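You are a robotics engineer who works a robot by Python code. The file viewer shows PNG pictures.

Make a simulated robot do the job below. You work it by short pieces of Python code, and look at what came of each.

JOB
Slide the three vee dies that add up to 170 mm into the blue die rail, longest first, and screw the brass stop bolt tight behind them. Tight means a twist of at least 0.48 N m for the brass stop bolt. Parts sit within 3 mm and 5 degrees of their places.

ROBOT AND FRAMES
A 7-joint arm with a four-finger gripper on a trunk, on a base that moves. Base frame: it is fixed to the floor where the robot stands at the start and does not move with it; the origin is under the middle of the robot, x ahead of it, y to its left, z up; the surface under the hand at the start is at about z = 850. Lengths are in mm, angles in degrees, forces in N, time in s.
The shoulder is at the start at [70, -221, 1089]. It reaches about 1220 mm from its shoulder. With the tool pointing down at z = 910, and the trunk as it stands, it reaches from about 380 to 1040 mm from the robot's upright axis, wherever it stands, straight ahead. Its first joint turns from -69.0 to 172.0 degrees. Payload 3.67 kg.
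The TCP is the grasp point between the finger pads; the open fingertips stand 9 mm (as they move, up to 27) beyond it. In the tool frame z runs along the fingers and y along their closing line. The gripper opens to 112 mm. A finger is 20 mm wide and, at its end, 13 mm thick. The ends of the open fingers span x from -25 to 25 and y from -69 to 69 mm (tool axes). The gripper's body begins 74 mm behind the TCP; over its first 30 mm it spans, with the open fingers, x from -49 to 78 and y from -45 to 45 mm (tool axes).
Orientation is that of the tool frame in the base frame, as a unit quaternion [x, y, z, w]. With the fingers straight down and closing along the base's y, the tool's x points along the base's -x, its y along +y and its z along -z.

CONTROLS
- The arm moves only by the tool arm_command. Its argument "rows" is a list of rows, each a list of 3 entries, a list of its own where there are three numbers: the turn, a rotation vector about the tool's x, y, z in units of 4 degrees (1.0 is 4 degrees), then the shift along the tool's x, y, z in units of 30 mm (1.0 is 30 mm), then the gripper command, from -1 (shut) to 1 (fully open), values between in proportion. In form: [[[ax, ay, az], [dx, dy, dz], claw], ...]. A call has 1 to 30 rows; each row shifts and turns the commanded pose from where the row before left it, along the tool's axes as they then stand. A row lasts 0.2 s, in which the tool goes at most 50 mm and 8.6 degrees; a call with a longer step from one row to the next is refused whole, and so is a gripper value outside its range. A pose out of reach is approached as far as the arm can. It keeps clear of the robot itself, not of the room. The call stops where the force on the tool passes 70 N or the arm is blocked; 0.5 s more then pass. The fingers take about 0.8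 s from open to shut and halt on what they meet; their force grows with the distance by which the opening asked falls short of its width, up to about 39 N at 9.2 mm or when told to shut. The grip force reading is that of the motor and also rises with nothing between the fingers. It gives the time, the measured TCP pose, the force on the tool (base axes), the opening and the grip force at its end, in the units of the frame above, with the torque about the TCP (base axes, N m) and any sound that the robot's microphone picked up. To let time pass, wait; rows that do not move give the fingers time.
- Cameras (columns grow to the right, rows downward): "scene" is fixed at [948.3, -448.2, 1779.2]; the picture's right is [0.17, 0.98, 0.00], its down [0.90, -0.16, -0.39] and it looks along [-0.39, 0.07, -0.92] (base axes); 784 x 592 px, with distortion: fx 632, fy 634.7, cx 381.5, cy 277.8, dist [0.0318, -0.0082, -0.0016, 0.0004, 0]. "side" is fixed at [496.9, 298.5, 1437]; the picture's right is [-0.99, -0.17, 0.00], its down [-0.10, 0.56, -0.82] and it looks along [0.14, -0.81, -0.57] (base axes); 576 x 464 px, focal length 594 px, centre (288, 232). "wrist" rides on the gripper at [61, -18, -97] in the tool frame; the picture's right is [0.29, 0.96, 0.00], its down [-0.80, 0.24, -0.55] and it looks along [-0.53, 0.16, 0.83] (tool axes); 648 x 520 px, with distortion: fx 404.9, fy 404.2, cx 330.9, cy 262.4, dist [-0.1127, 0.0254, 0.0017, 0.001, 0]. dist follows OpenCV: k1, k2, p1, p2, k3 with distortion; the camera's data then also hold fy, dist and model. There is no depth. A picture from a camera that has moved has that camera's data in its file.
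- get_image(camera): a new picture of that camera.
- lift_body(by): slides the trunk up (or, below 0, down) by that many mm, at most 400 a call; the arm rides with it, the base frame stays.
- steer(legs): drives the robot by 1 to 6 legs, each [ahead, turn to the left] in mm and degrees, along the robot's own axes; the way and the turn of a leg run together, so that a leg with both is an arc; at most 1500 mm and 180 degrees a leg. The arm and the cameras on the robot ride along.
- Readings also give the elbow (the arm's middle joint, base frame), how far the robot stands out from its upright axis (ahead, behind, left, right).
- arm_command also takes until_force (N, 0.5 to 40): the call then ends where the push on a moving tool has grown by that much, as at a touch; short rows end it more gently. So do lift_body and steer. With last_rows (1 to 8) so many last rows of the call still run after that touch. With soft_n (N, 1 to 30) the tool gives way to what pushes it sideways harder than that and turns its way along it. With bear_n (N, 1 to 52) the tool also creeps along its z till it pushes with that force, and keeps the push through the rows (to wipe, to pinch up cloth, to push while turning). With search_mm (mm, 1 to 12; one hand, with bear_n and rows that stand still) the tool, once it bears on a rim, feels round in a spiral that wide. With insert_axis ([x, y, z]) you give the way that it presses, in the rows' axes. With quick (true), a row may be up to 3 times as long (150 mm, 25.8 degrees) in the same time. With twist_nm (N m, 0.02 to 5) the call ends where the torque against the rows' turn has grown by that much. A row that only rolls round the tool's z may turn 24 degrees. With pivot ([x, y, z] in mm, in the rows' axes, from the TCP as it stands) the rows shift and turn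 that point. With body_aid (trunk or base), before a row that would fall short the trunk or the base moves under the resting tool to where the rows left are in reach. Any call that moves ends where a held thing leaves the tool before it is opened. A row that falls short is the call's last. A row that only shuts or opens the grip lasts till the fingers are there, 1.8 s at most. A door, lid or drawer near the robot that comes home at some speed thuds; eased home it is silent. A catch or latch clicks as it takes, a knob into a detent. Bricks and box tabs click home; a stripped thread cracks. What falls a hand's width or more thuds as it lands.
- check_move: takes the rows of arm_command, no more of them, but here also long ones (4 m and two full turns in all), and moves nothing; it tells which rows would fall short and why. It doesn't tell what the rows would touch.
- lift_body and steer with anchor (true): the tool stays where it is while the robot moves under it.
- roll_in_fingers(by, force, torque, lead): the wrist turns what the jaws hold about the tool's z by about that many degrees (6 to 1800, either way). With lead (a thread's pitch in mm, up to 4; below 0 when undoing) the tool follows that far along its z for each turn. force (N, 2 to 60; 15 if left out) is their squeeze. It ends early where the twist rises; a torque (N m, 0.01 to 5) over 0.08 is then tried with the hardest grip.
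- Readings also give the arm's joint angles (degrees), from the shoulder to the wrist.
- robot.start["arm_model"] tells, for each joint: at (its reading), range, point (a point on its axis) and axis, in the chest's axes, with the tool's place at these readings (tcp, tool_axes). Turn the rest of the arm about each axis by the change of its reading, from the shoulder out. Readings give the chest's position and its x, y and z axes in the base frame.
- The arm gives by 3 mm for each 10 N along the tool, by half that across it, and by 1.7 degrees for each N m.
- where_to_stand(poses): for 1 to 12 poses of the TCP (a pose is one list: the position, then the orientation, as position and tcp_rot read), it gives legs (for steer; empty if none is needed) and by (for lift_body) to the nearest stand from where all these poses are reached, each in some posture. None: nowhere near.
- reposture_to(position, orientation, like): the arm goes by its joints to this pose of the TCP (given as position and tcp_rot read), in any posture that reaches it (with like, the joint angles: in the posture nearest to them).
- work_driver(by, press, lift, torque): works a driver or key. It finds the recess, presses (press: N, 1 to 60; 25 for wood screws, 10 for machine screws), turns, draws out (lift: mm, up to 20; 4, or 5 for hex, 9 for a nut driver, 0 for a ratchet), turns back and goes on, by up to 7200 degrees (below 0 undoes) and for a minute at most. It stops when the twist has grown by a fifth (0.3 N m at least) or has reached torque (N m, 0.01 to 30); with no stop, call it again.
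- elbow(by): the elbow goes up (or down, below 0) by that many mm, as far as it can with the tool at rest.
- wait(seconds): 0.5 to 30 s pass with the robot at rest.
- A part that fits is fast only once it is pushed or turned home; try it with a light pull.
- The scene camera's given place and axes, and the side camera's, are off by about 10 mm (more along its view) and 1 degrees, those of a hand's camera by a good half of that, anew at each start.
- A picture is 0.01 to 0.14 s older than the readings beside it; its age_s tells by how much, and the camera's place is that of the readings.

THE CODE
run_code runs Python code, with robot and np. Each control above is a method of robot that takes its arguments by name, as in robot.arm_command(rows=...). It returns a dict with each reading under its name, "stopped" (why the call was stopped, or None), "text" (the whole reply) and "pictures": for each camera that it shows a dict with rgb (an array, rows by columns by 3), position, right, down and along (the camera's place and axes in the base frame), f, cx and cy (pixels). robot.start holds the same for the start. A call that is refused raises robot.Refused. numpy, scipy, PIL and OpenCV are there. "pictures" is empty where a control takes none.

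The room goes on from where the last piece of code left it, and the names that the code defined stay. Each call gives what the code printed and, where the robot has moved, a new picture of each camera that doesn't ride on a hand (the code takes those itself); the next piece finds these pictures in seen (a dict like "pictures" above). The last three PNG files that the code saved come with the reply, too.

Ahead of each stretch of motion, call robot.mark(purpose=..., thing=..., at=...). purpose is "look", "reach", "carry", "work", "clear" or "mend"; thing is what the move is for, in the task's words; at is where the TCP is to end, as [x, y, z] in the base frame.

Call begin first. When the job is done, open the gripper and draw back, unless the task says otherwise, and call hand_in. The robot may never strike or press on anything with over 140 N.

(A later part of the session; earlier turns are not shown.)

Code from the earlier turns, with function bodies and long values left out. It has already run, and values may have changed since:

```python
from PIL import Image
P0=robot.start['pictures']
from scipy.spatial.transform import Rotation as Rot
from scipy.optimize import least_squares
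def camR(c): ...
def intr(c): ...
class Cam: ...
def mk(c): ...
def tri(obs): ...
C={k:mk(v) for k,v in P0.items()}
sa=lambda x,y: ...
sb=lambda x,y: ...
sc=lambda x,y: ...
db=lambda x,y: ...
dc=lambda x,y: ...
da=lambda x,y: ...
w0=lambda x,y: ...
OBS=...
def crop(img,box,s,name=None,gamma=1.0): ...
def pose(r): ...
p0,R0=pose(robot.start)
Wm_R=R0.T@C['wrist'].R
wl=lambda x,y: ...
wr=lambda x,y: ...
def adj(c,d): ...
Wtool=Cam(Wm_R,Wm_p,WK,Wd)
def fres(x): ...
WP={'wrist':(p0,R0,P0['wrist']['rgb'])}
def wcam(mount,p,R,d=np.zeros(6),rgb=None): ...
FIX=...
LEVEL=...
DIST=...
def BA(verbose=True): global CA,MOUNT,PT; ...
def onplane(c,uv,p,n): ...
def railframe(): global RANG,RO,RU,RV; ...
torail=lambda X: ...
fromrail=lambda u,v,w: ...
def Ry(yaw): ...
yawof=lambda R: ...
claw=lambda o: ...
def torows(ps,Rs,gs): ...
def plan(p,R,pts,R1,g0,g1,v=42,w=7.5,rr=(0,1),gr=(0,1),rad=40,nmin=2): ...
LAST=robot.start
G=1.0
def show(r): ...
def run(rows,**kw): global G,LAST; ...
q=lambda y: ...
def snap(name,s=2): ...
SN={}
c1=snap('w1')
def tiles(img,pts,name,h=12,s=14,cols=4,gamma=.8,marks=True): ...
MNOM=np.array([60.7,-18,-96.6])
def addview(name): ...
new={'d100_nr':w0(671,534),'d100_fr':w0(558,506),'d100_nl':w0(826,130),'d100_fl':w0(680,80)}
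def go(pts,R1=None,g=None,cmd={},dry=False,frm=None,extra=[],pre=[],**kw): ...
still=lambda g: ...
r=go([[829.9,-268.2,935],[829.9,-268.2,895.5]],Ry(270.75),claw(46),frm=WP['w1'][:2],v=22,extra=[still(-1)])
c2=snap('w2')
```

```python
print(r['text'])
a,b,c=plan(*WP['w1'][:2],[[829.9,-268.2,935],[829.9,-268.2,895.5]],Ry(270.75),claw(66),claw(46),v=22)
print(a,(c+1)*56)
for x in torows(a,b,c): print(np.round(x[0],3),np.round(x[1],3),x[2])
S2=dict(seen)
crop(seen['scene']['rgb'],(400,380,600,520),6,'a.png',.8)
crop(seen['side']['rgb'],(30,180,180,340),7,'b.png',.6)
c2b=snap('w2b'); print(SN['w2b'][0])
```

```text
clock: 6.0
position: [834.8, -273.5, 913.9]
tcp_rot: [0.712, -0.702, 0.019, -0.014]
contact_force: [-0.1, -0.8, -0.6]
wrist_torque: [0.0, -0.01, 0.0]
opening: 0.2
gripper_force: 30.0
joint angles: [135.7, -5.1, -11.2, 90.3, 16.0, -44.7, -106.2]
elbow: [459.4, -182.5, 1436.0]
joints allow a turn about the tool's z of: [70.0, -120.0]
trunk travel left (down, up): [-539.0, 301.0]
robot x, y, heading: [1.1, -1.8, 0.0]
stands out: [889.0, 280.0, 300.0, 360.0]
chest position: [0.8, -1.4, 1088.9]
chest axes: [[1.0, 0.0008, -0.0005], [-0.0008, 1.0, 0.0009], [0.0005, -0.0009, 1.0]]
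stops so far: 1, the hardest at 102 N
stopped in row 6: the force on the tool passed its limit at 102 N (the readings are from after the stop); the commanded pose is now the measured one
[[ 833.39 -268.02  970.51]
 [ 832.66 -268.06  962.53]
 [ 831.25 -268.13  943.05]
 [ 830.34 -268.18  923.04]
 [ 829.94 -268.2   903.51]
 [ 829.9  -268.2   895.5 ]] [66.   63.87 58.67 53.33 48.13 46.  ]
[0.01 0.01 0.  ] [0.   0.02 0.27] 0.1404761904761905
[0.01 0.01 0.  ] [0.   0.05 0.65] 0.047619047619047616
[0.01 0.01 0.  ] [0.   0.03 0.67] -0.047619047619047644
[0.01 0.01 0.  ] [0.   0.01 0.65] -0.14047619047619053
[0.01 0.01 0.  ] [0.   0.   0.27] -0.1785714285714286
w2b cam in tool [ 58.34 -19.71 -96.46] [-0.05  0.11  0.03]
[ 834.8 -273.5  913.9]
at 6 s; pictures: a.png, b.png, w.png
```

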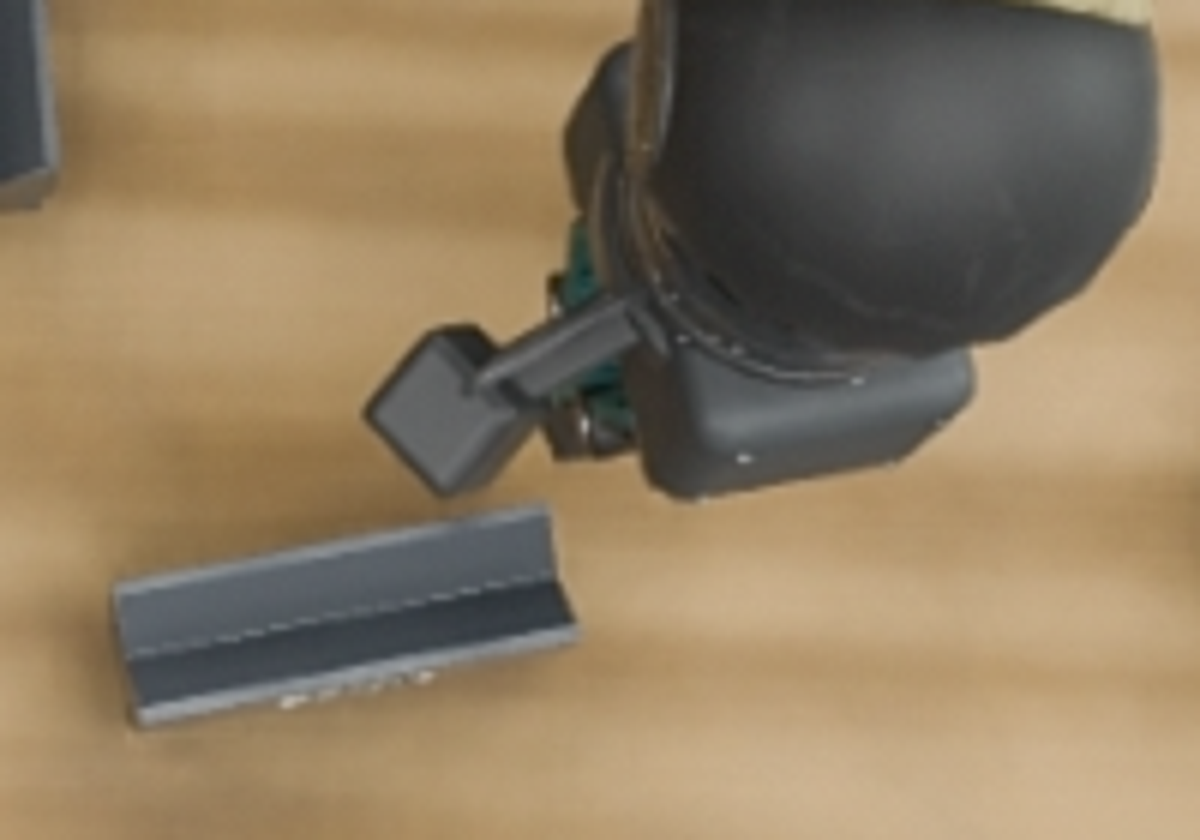

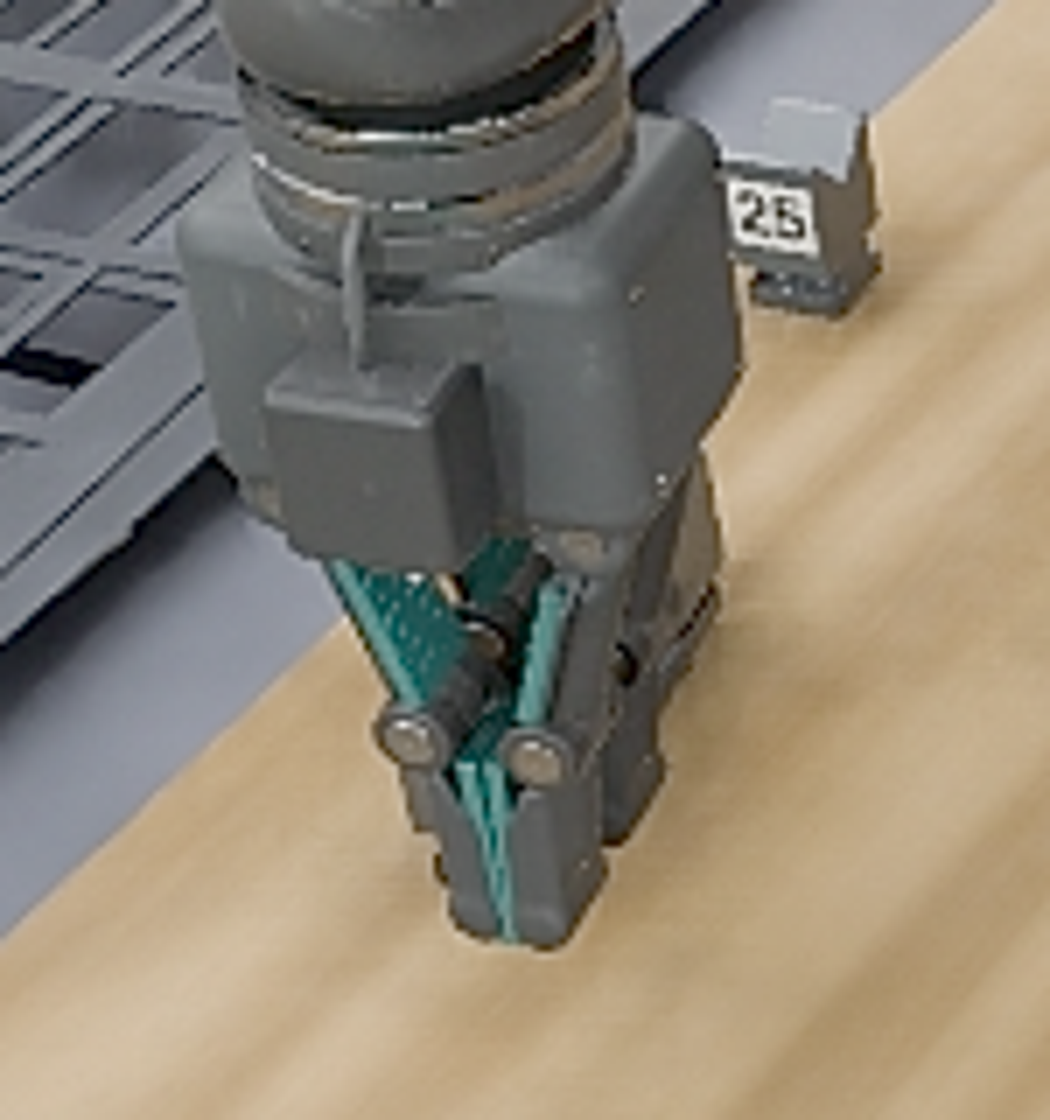

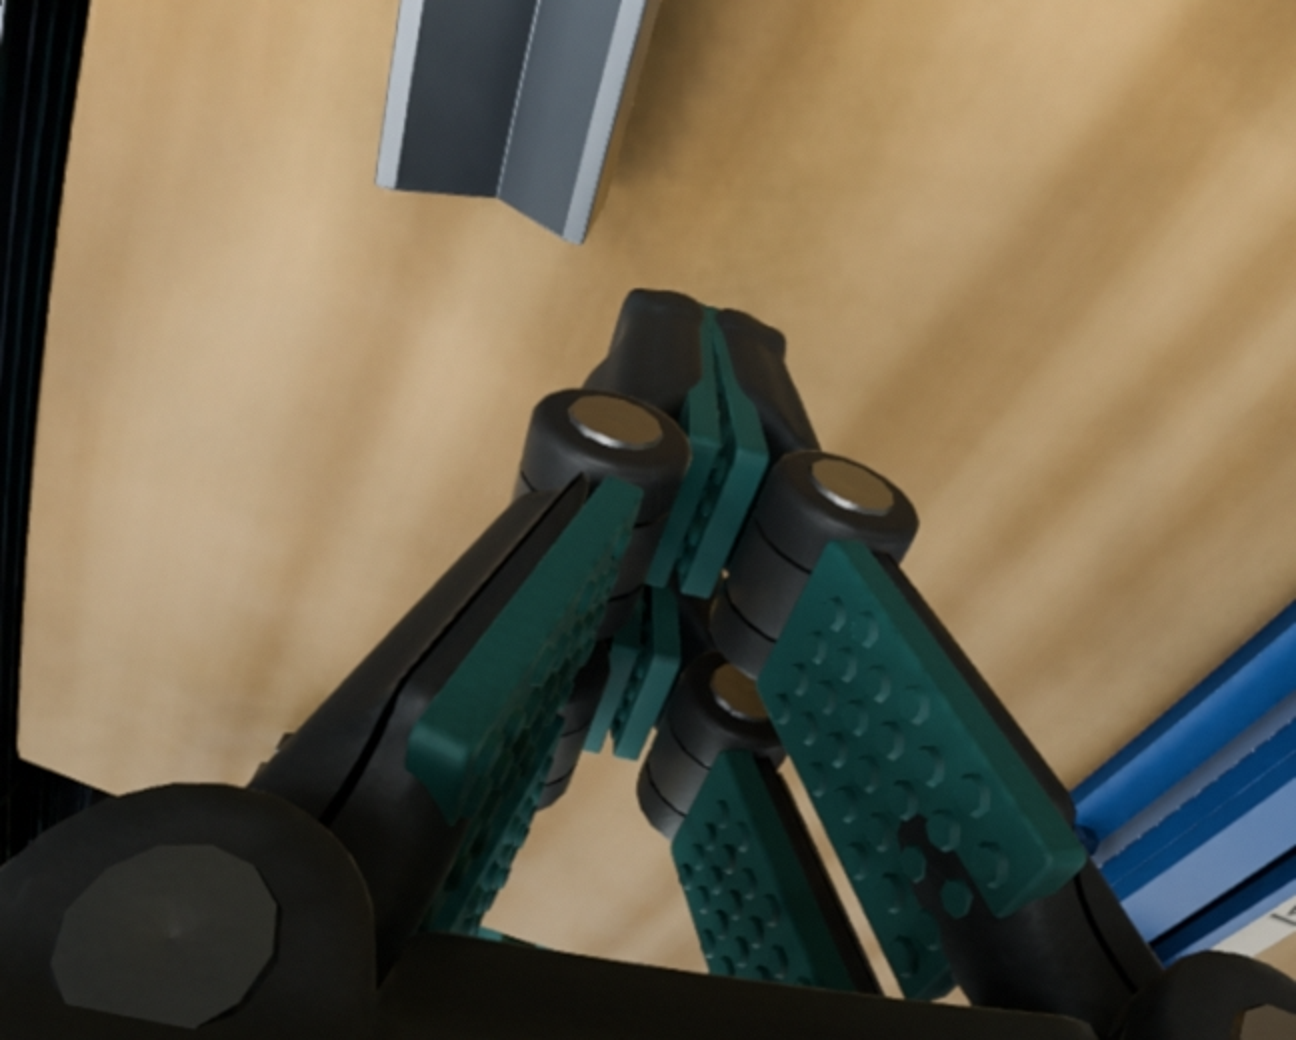

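```python
f_=lambda x,y:(400+x/6,380+y/6)
q4={k:CA['scene'].onz(f_(*uv),894.6) for k,uv in dict(nl=(113,587),nr=(547,505),fr=(580,640),fl=(138,727)).items()}
print(q4); cen=np.mean(list(q4.values()),0); d=q4['nr']+q4['fr']-q4['nl']-q4['fl']; print(cen,np.degrees(np.arctan2(d[1],d[0])))
for nm,cc in [('tcp',c2),('avg',wcam(MOUNT,*WP['w2'][:2]))]:
    print(nm,cc.onz(w0(376,183),894.6),cc.onz(w0(582,246),894.6),cc.onz(w0(17,756),848.2),PT['t_fr'])
d=np.abs(S2['scene']['rgb'].astype(int)-P0['scene']['rgb']).max(2); Image.fromarray(np.clip(d*3,0,255).astype(np.uint8)).save('a.png')
```

```text
{'nl': array([ 859.68, -402.2 ,  894.6 ]), 'nr': array([ 858.1 , -302.59,  894.6 ]), 'fr': array([ 887.32, -302.06,  894.6 ]), 'fl': array([ 889.43, -402.22,  894.6 ])}
[ 873.63 -352.27  894.6 ] 91.05513228402702
tcp [ 885.9  -302.63  894.6 ] [ 856.37 -302.76  894.6 ] [1000.6  -75.   848.2] [1002.31  -74.72  848.23]
avg [ 886.65 -301.44  894.6 ] [ 857.14 -301.56  894.6 ] [1001.09  -74.01  848.2 ] [1002.31  -74.72  848.23]
at 6 s; pictures: a.png
```

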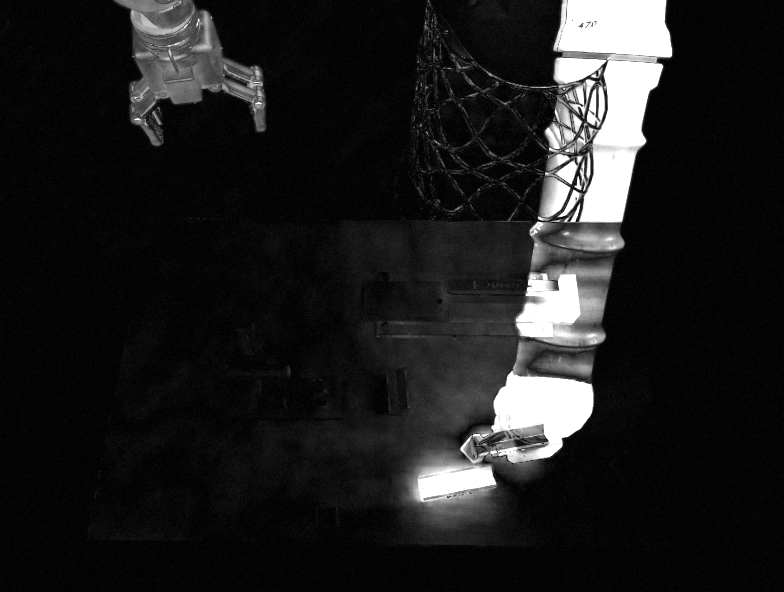

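```python
robot.mark(purpose='mend',thing='100 mm vee die',at=[873,-352,895.5])
r=go([[835,-272,950],[873,-352,945]],Ry(271.05),claw(60),frm=WP['w2'][:2],v=28,gr=(.15,.8),rad=30)
c3=snap('w3'); addview('w3'); print(WP['w3'][0])
for k,X in q4.items(): print(k,c3.proj(X)*2)
```

```text
t 7.8 p [ 872.  -353.6  947.7] yaw 270.81 z [0.0, -0.0028, -1.0] F [0.3, 0.4, 0.6] T [0.0, -0.01, 0.01] open 59.5 gf 0.0 J [132.6, 0.2, -14.9, 79.3, 13.1, -54.9, -108.7] stop None 
w3 cam in tool [ 60.94 -18.34 -96.03] [-0.19  0.01 -0.01]
[ 872.15 -353.64  947.47]
nl [815.88 149.13]
nr [649.55 591.87]
fr [524.88 562.37]
fl [648.82  90.28]
at 8 s; pictures: scene, side, w.png
```

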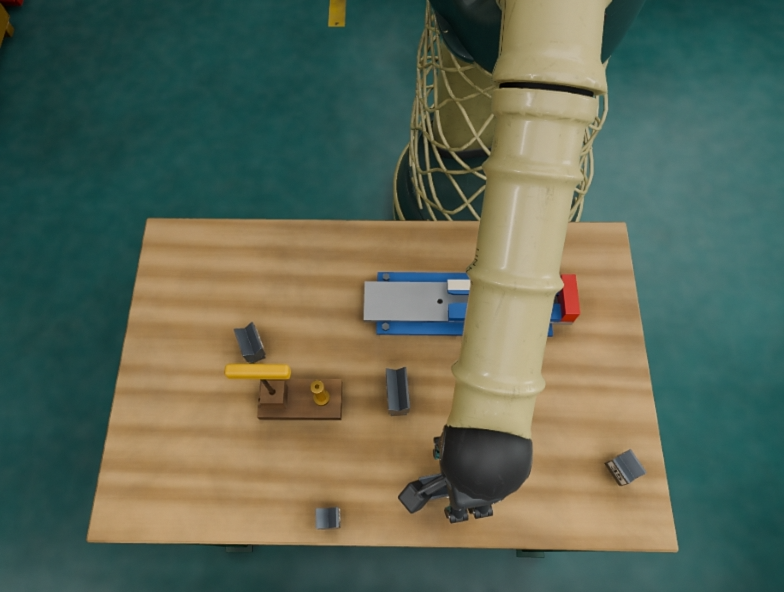

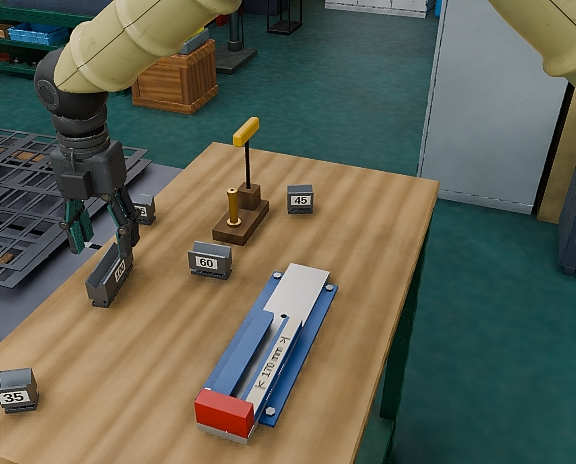

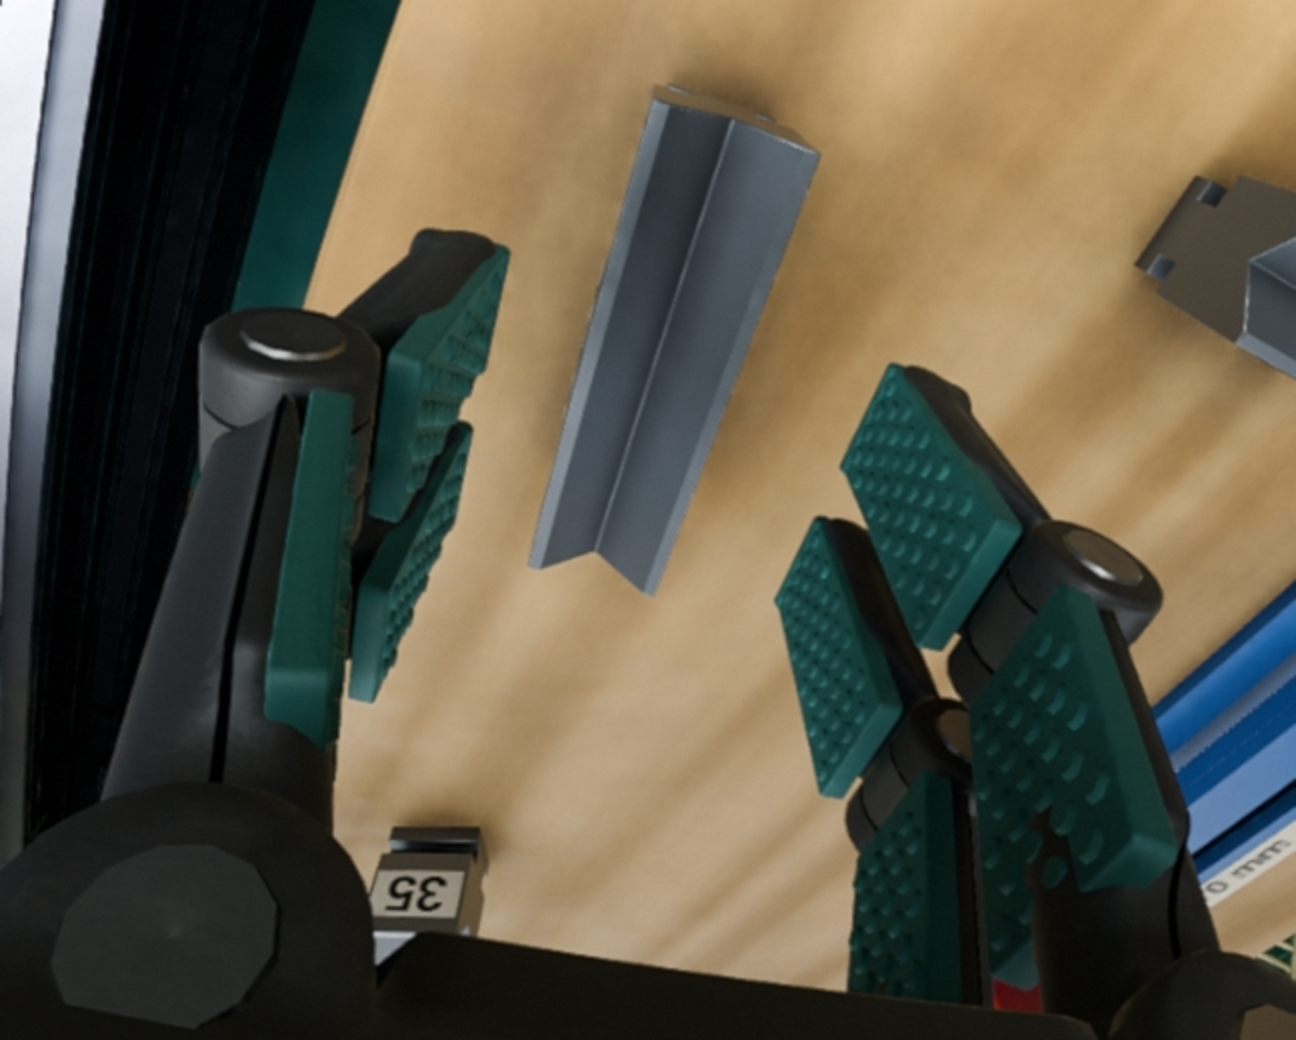

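```python
OBS['e_nl']={'scene':f_(113,587),'w3':w0(820,154)}
OBS['e_nr']={'scene':f_(547,505),'w3':w0(654,597),'w2':w0(582,246)}
OBS['e_fr']={'scene':f_(580,640),'w3':w0(528,567),'w2':w0(376,183)}
OBS['e_fl']={'scene':f_(138,727),'w3':w0(652,96)}
OBS['t_fr']['w2']=w0(17,756)
OBS['d60_fr']['w3']=w0(1235,343)
LEVEL[0]+=['e_nl','e_nr','e_fr','e_fl']
import inspect
POSESIG=np.array([.7,.7,.7,.12,.12,.12])
def BA(verbose=False):
    global CA,PT,MOUNT,DW
    keys=list(OBS); wv=list(WP)
    init={'scene':C['scene'],'side':C['side']}; init.update({w:wcam(Wtool,WP[w][0],WP[w][1]) for w in wv})
    X0=np.array([tri([(init[c],uv) for c,uv in OBS[k].items()])[0] for k in keys])
    n0=22+6*len(wv)
    def un(x):
        m=adj(Wtool,x[:6]); cs={'scene':adj(C['scene'],x[10:16]),'side':adj(C['side'],x[16:22])}
        for i,w in enumerate(wv): cs[w]=wcam(m,WP[w][0],WP[w][1],x[22+6*i:28+6*i],WP[w][2])
        return m,cs,dict(zip(keys,x[n0:].reshape(-1,3)))
    byc={c:([i for i,k in enumerate(keys) if c in OBS[k]],np.array([OBS[k][c] for k in keys if c in OBS[k]])) for c in init}
    def res(x):
        m,cs,pt=un(x); XX=x[n0:].reshape(-1,3)
        r=[fres(x[:10]),x[10:13]/[7,7,12],x[13:16]/0.7,x[16:19]/[7,7,12],x[19:22]/0.7]
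        for i in range(len(wv)): r.append(x[22+6*i:28+6*i]/POSESIG)
        for c,(idx,uv) in byc.items():
            if idx: r.append(((cs[c].proj(XX[idx])-uv)/0.5).ravel())
        for c,X,uv,sg in FIX: r.append((cs[c].proj(X)-uv)/sg)
        for g in LEVEL:
            z=np.array([pt[k][2] for k in g]); r.append((z-z.mean())/0.3)
        r.append([(np.linalg.norm(pt[a]-pt[b])-d)/0.7 for a,b,d in DIST])
        return np.concatenate(r)
    x0=np.r_[np.zeros(6),25,5,56,9,np.zeros(n0-10),X0.ravel()]
    s=least_squares(res,x0,x_scale='jac',max_nfev=8)
    s=least_squares(res,s.x,loss='soft_l1',f_scale=2,x_scale='jac',max_nfev=15)
    MOUNT,CA,PT=un(s.x); DW=dict(zip(wv,s.x[22:n0].reshape(-1,6)))
    print('cost',s.cost,'mount',s.x[:10],'scene',s.x[10:16],'side',s.x[16:22]); print(DW)
    for k in keys:
        e={c:np.round(CA[c].proj(PT[k])-uv,1).tolist() for c,uv in OBS[k].items()}
        if verbose is True or (verbose and k in verbose) or np.abs(list(e.values())).max()>1.2: print(k,PT[k],e)
def best(w): return WP[w][0]+DW[w][:3],Rot.from_rotvec(np.radians(DW[w][3:])).as_matrix()@WP[w][1]
BA(['e_nl','e_nr','e_fr','e_fl']); railframe()
cen=np.mean([PT[k] for k in ['e_nl','e_nr','e_fr','e_fl']],0); d=PT['e_nr']+PT['e_fr']-PT['e_nl']-PT['e_fl']; ya=np.degrees(np.arctan2(d[1],d[0]))+180; print(cen,ya)
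# section of the 60 die from w3
n=PT['d60_fr']+PT['d60_fl']-PT['d60_nr']-PT['d60_nl']; n[2]=0; n/=np.linalg.norm(n); m=(PT['d60_fr']+PT['d60_fl'])/2; t=np.cross([0,0,1],n)
for uv in [(1197,176),(1135,264),(1208,183),(1196,199),(1216,208),(1241,176),(1146,271),(1160,253),(1175,262),(1156,291)]:
    X=onplane(CA['w3'],w0(*uv),m,n); print(uv,round((X-m)@t,1),round(X[2],1))
assert np.linalg.norm(cen[:2]-[873,-352])<3
r=go([[cen[0],cen[1],cen[2]+1]],Ry(ya),claw(50),frm=best('w3'),v=15,cmd=dict(until_force=8))
c4=snap('w4')
```

```text
cost 28.294175049366956 mount [-1.18 -1.05  2.16 -0.09  0.3  -0.24 25.04  5.02 56.4   8.86] scene [-7.58 -3.87 -1.04  0.13 -0.97 -0.44] side [ 6.08 -3.19  3.61 -0.29 -0.12 -0.47]
{'wrist': array([ 0.02, -0.04,  0.03, -0.  , -0.02, -0.02]), 'w1': array([-0.24,  0.24,  0.04,  0.03,  0.02,  0.13]), 'w2': array([ 0.13, -0.18,  0.09, -0.  , -0.02, -0.04]), 'w3': array([ 0.33, -0.15, -0.09, -0.03,  0.02, -0.05])}
e_nl [ 859.16 -401.86  894.56] {'scene': [-0.1, -0.1], 'w3': [-0.0, -0.0]}
e_nr [ 857.26 -301.75  894.56] {'scene': [0.3, -0.3], 'w3': [-0.2, 0.0], 'w2': [0.1, -0.1]}
e_fr [ 886.81 -301.59  894.62] {'scene': [0.0, -0.0], 'w3': [0.1, -0.2], 'w2': [-0.1, 0.1]}
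e_fl [ 889.05 -401.73  894.55] {'scene': [0.0, -0.0], 'w3': [0.0, -0.0]}
[ 603.52 -319.1   861.22] 79.86652727934339
[ 873.07 -351.73  894.57] 271.18489183130293
(1197, 176) -11.8 849.7
(1135, 264) 11.5 849.4
(1208, 183) -11.2 854.9
(1196, 199) -7.1 854.6
(1216, 208) -6.9 862.9
(1241, 176) -14.7 863.5
(1146, 271) 11.6 854.9
(1160, 253) 6.7 855.3
(1175, 262) 6.9 862.2
(1156, 291) 14.2 862.8
t 10.4 p [ 871.4 -351.2  896.8] yaw 270.97 z [-0.0014, -0.0014, -1.0] F [-0.5, 0.4, -0.4] T [0.01, 0.01, 0.01] open 50.5 gf 0.1 J [129.4, 0.9, -13.7, 79.9, 12.7, -51.0, -108.6] stop None 
w4 cam in tool [ 60.3  -20.85 -94.65] [-0.06  0.19 -0.06]
at 10 s; pictures: scene, side, w.png
```

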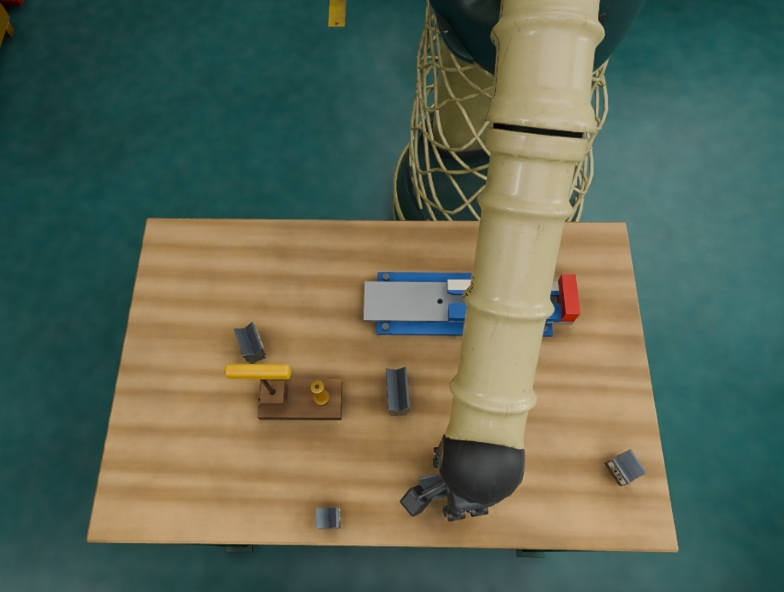

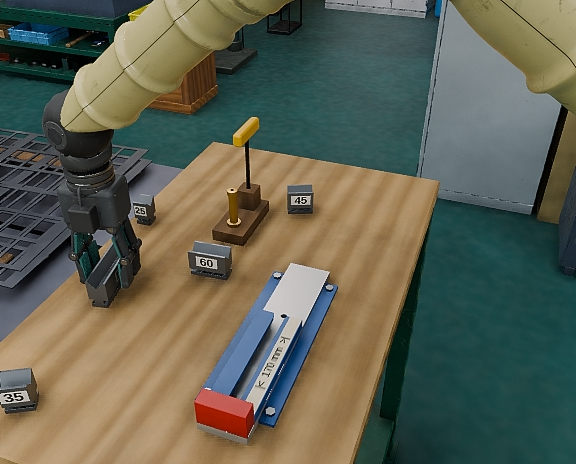

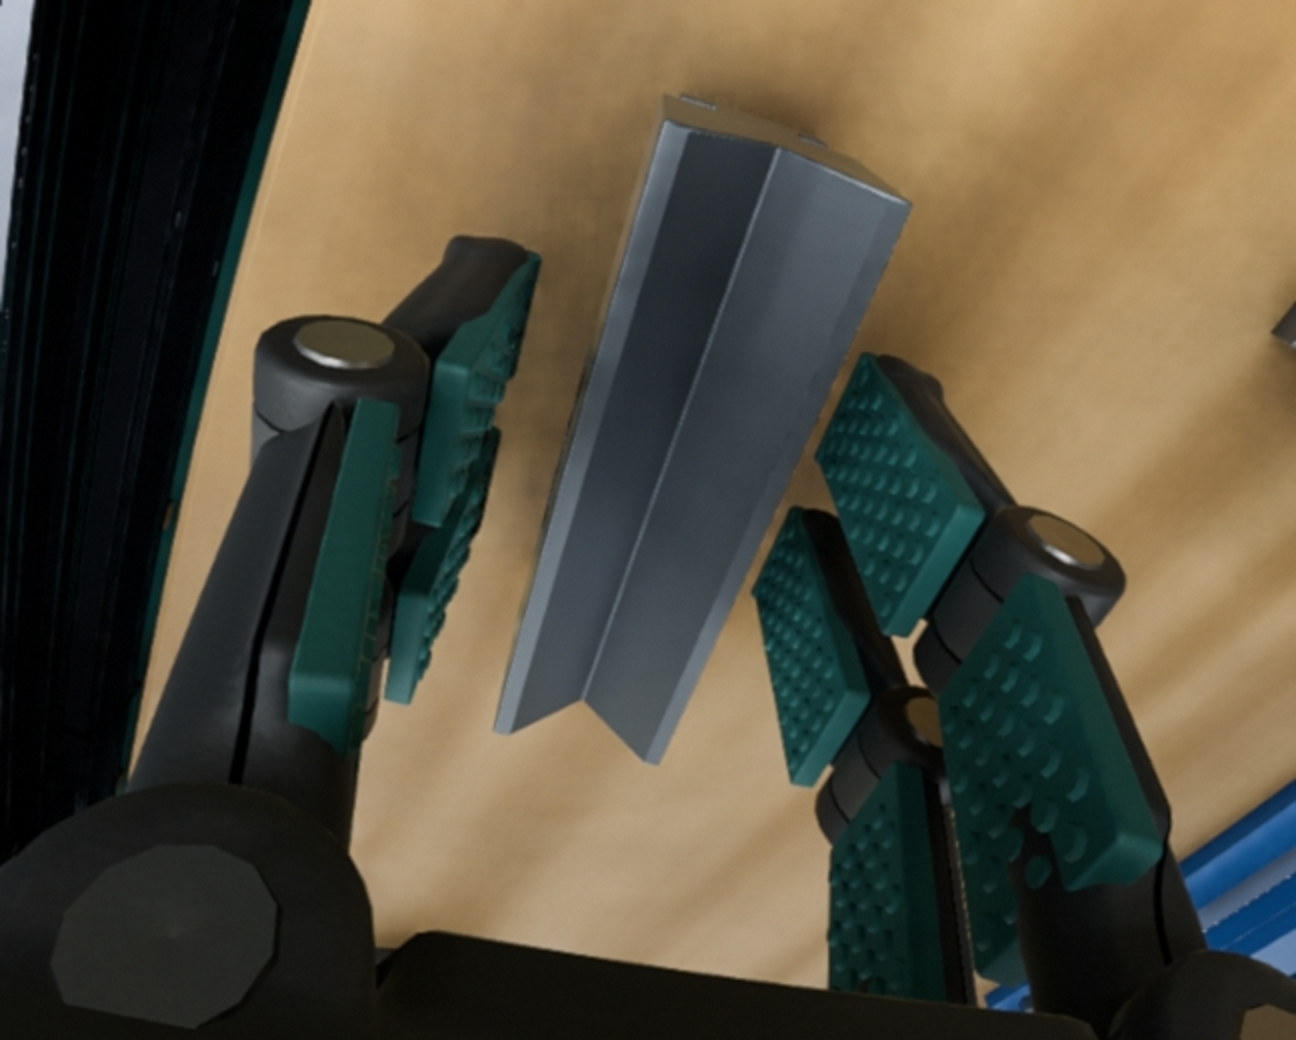

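```python
r=run([still(claw(27)),still(claw(20))])
c5=snap('w5')
```

```text
t 11.1 p [ 871.6 -351.5  896.4] yaw 270.97 z [-0.0014, -0.0014, -1.0] F [-1.7, 0.3, 0.9] T [0.31, 0.0, 0.08] open 30.0 gf 38.7 J [129.4, 0.9, -13.7, 79.8, 12.7, -51.0, -108.6] stop None 
w5 cam in tool [ 60.3  -20.85 -94.65] [-0.07  0.2  -0.05]
at 11 s; pictures: scene, side, w.png
```

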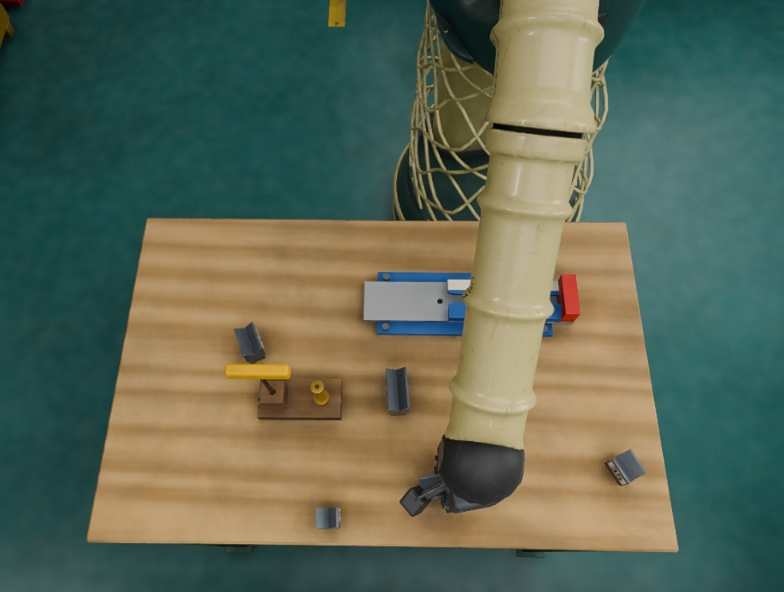

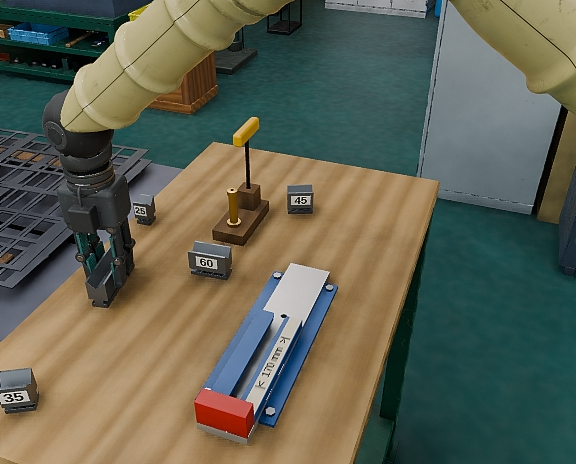

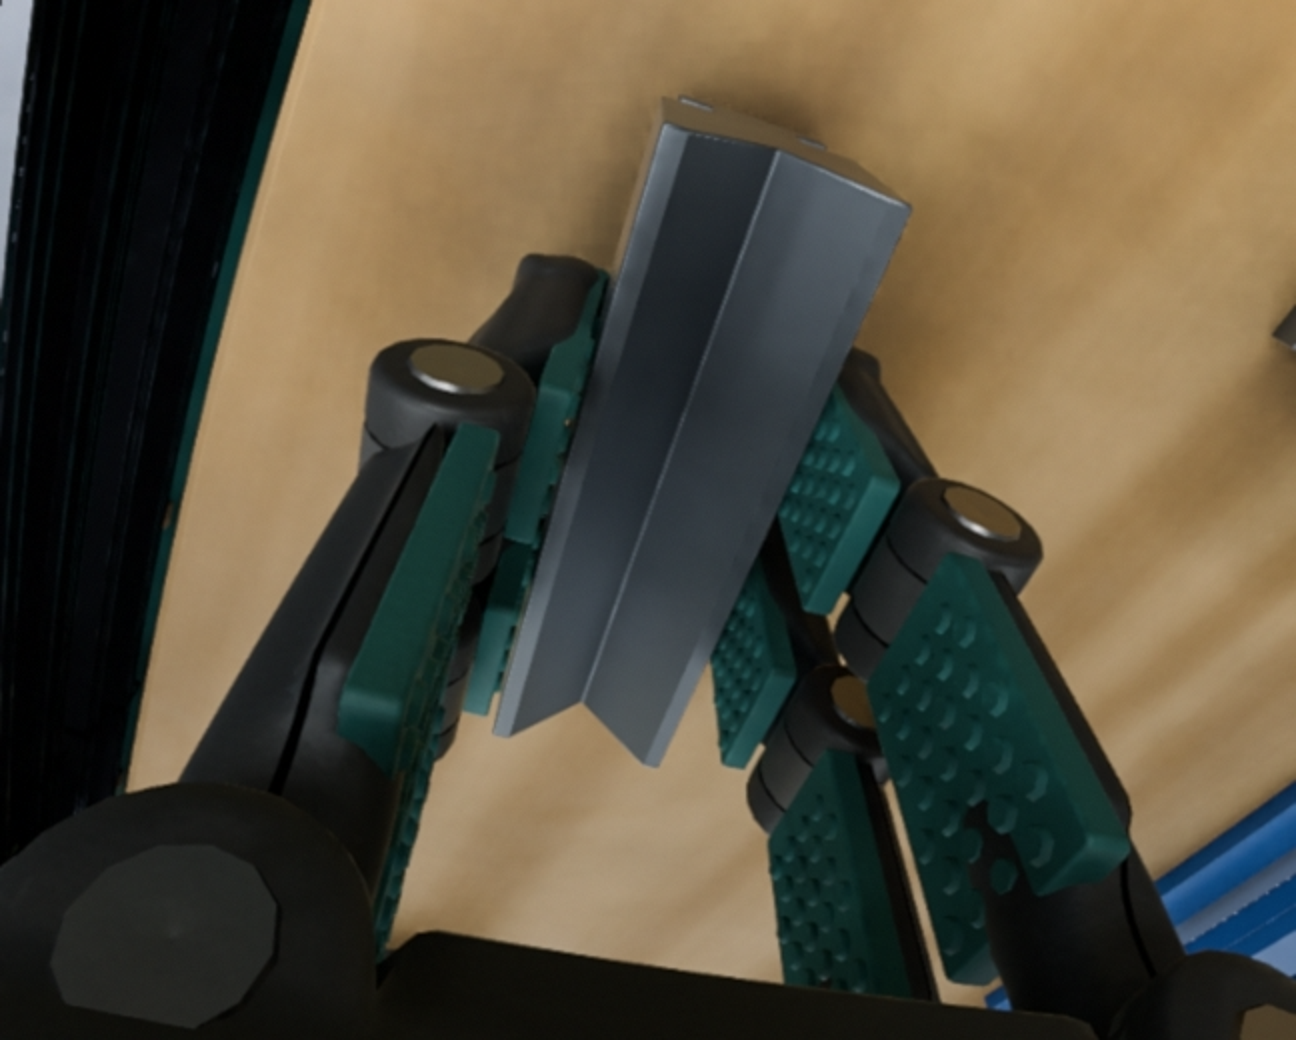

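```python
addview('w4')
for k,uv in dict(e_nl=(911,205),e_nr=(659,766),e_fr=(492,731),e_fl=(665,120)).items(): OBS[k]['w4']=w0(*uv)
BA(); railframe()
pb,Rb=best('w4'); print(pb,yawof(Rb))
tgt=fromrail(-50,0,47+12)
robot.mark(purpose='carry',thing='100 mm vee die',at=fromrail(-48,0,47).tolist())
r=go([pb+[0,0,78],[tgt[0],tgt[1],pb[2]+78],tgt],Ry(RANG+180),frm=(pb,Rb),v=36,rr=(.15,.85),rad=50)
c6=snap('w6'); addview('w6'); print(tgt,WP['w6'][0])
for k in ['pl_n','pl_f','b_nl','b_fl','b_nr','r_nl','r_fl']: print(k,c6.proj(PT[k])*2)
```

```text
cost 32.276033827347156 mount [-1.24 -0.96  2.04 -0.05  0.32 -0.23 25.05  5.03 56.46  8.84] scene [-7.76 -3.55 -1.04  0.15 -0.95 -0.44] side [ 6.06 -3.    3.42 -0.29 -0.11 -0.47]
{'wrist': array([ 0.02, -0.03,  0.  , -0.  , -0.02, -0.03]), 'w1': array([-0.28,  0.36, -0.02,  0.04,  0.02,  0.12]), 'w2': array([ 0.01, -0.25,  0.28, -0.02, -0.02, -0.03]), 'w3': array([ 0.22,  0.05, -0.46, -0.03,  0.02, -0.09]), 'w4': array([ 0.27, -0.27,  0.29, -0.  ,  0.01,  0.04])}
[ 603.4  -318.94  861.07] 79.86169112930443
[ 872.99 -351.25  896.12] 271.0886929741904
t 14.6 p [ 595.  -368.   918.8] yaw 259.77 z [0.0046, 0.0038, -1.0] F [0.0, 0.6, -9.0] T [0.03, 0.0, -0.02] open 30.0 gf 38.8 J [151.7, 0.2, -18.4, 122.5, 16.9, -31.3, -110.8] stop None 
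w6 cam in tool [ 61.37 -19.35 -97.21] [-0.14  0.04 -0.07]
[ 594.6  -368.16  920.07] [ 595.58 -368.39  919.14]
pl_n [966.45  64.63]
pl_f [597.86 -63.07]
b_nl [929.79 264.16]
b_fl [492.23 127.03]
b_nr [607.79 928.28]
r_nl [ 551.8  1059.67]
r_fl [ 366.76 1029.44]
at 15 s; pictures: scene, side, w.png
```

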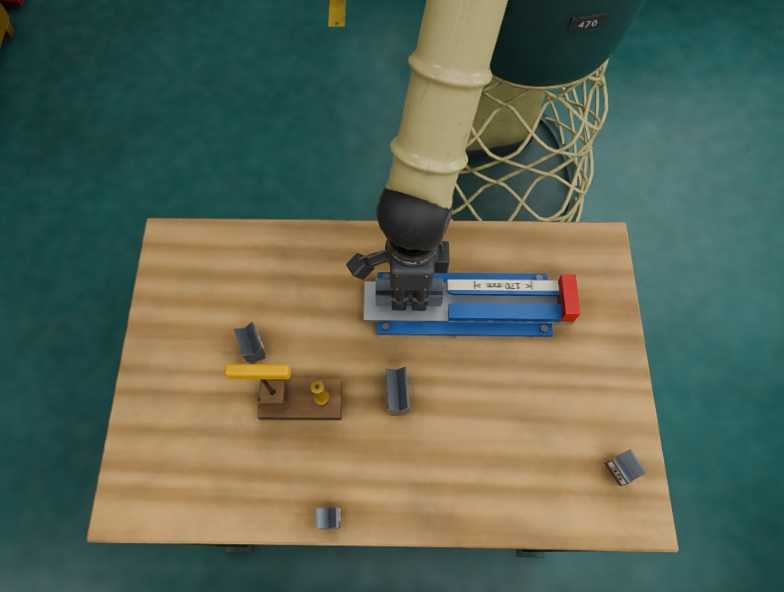

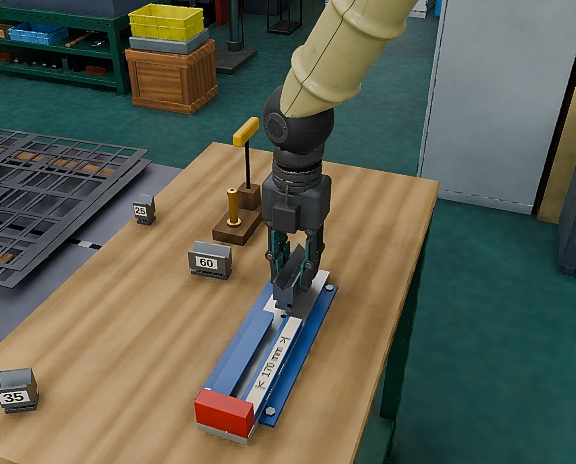

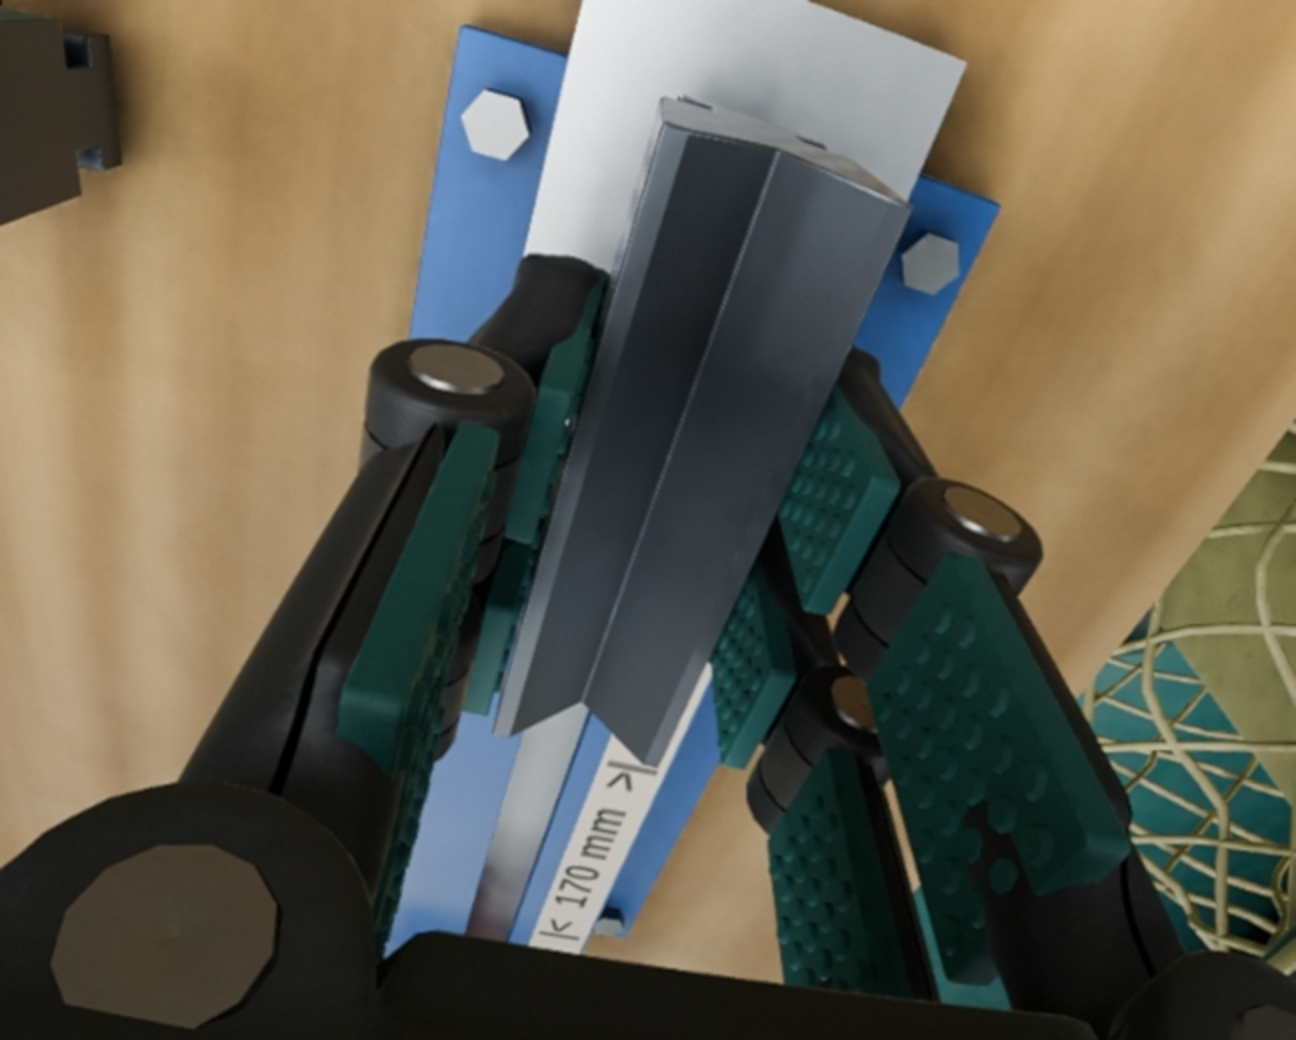

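```python
for k,uv in dict(pl_n=(967,63),b_nl=(931,264),b_fl=(495,124.5),b_nr=(607,928)).items(): OBS[k]['w6']=w0(*uv)
BA(['pl_n','b_nl','b_fl','b_nr','hole']); railframe()
pb,Rb=best('w6'); print('tcp in rail',torail(pb),yawof(Rb)-180-RANG,Rb[:,2]@RU,Rb[:,2]@RV)
c=CA['w6']
for nm,uv,w in [('plate far edge',(582,0),0),('plate far edge',(525,250),0),('plate near',(909,197),0),('lip f',(520,742),12),('lip f',(468,933),12),('lip n',(592,717),12),('lip n',(509,940),12)]:
    print(nm,torail(c.onz(w0(*uv),RO[2]+w)))
def diefit(c,L,obs,u0):
    # die frame: u along rail, v toward robot, w up from foot
    M=dict(rn=(-L/2,15,46),rf=(-L/2,-15,46),fn=(L/2,15,46),ff=(L/2,-15,46),rv=(-L/2,0,34),fv=(L/2,0,34),rfb=(-L/2,-15,14))
    def f(x):
        Rr=Rot.from_rotvec(np.radians(x[3:])).as_matrix()
        return np.concatenate([c.proj(fromrail(*(Rr@np.array(M[k])+x[:3])))-w0(*uv) for k,uv in obs.items()]+[x[3:]/[1,1,3]])
    s=least_squares(f,[u0,0,10,0,0,0]); print('die u,v,w,roll,pitch,yaw',s.x,'res',s.fun); return s.x
x=diefit(c,100,dict(rn=(912,206),rf=(664,122),fn=(659,769),ff=(492,734),rfb=(664,97)),-50)
crop(seen['side']['rgb'],(250,235,340,345),10,'a.png',.7)
```

```text
cost 33.1067837348227 mount [-1.26 -0.9   2.19 -0.03  0.34 -0.24 25.01  5.02 56.38  8.82] scene [-7.5  -3.83 -0.91  0.13 -0.97 -0.44] side [ 5.84 -3.02  3.72 -0.29 -0.1  -0.48]
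{'wrist': array([ 0.1 , -0.12,  0.02, -0.01, -0.04, -0.04]), 'w1': array([-0.23,  0.26,  0.  ,  0.04,  0.01,  0.12]), 'w2': array([ 0.05, -0.34,  0.29, -0.01, -0.02, -0.04]), 'w3': array([ 0.25,  0.01, -0.45, -0.03,  0.02, -0.09]), 'w4': array([ 0.3 , -0.33,  0.33, -0.  ,  0.01,  0.04]), 'w6': array([-0.26,  0.37, -0.08, -0.02,  0.01,  0.03])}
pl_n [ 550.76 -430.04  861.01] {'scene': [0.1, 0.1], 'side': [-0.2, 0.1], 'wrist': [-0.3, -0.1], 'w6': [0.1, 0.1]}
hole [ 603.49 -319.05  860.96] {'scene': [0.1, -0.0], 'side': [-0.2, -0.2], 'wrist': [0.0, -0.2]}
b_nl [ 546.88 -395.06  859.63] {'scene': [-0.1, 0.0], 'side': [0.2, -0.2], 'wrist': [0.3, 0.2], 'w6': [-0.0, -0.0]}
b_fl [ 629.62 -409.75  859.71] {'scene': [-0.1, 0.1], 'side': [0.2, -0.2], 'wrist': [-0.0, -0.2], 'w6': [-0.1, 0.1]}
b_nr [ 589.21 -156.09  859.8 ] {'scene': [0.3, 0.6], 'side': [0.2, 0.0], 'w6': [0.1, -0.1]}
[ 603.49 -319.05  860.96] 79.87566029567303
tcp in rail [-49.65  -0.57  58.1 ] -0.03634910714181672 0.005335905927089789 -0.0035455943912246646
plate far edge [-107.92  -31.81    0.  ]
plate far edge [-64.8  -31.64   0.  ]
plate near [-94.91  32.49   0.  ]
lip f [53.81 -6.75 12.  ]
lip f [153.06  -5.39  12.  ]
lip n [39.13  8.63 12.  ]
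lip n [152.9    8.36  12.  ]
die u,v,w,roll,pitch,yaw [-49.2   -0.37  10.33   0.15  -0.75  -0.08] res [ 0.46  0.35 -0.27 -0.3  -0.05 -0.13  0.16 -0.18 -0.3   0.2   0.15 -0.75 -0.03]
at 15 s; pictures: a.png
```

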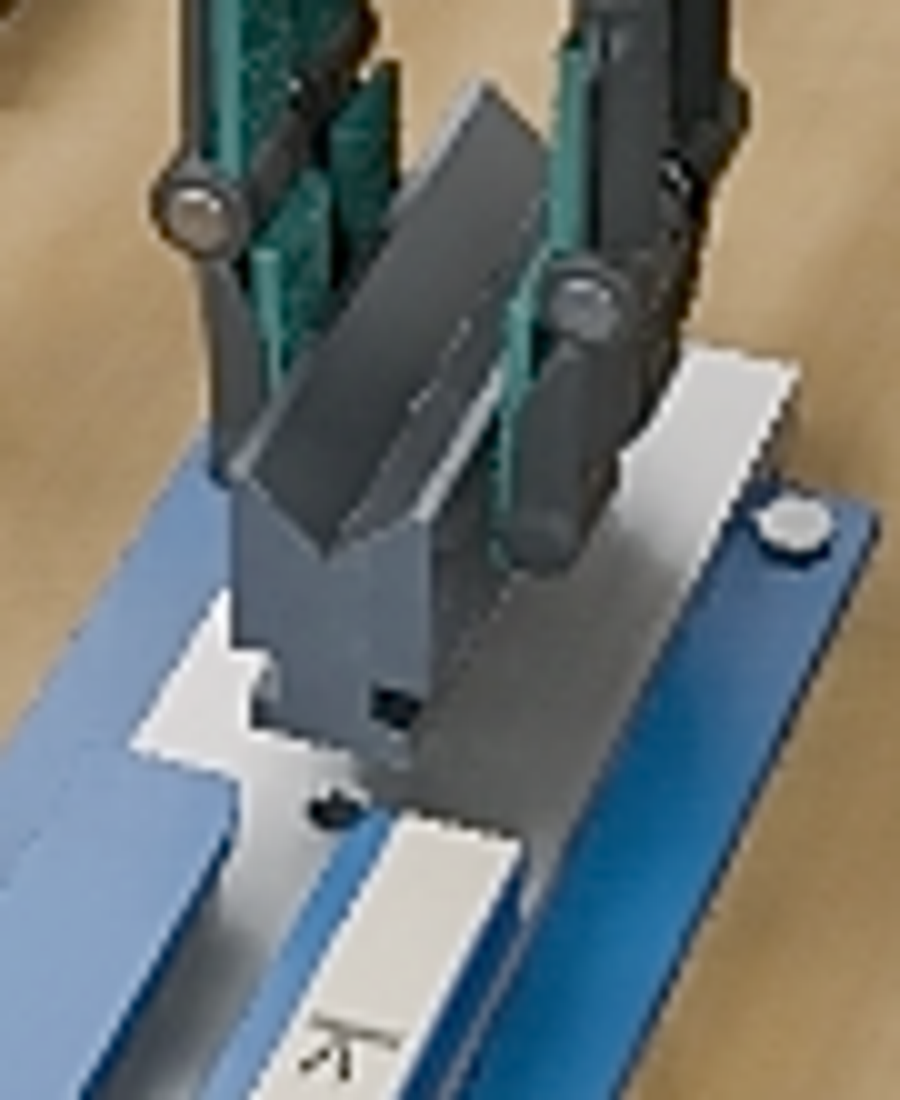

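```python
r=go([fromrail(-47,0.4,46.4)],Ry(RANG+180),frm=(pb,Rb),v=4,cmd=dict(until_force=7))
c7=snap('w7'); addview('w7'); print(torail(WP['w7'][0]))
```

```text
t 16.0 p [ 593.8 -364.7  908.5] yaw 259.86 z [0.0023, -0.0059, -1.0] F [-1.7, -0.9, -1.2] T [-0.37, 0.28, -0.12] open 30.0 gf 38.3 J [150.7, 0.2, -18.0, 122.8, 16.9, -29.9, -110.4] stop None 
w7 cam in tool [ 61.23 -18.08 -95.11] [-0.11  0.02 -0.01]
[-46.87   1.49  46.82]
at 16 s; pictures: scene, side, w.png
```

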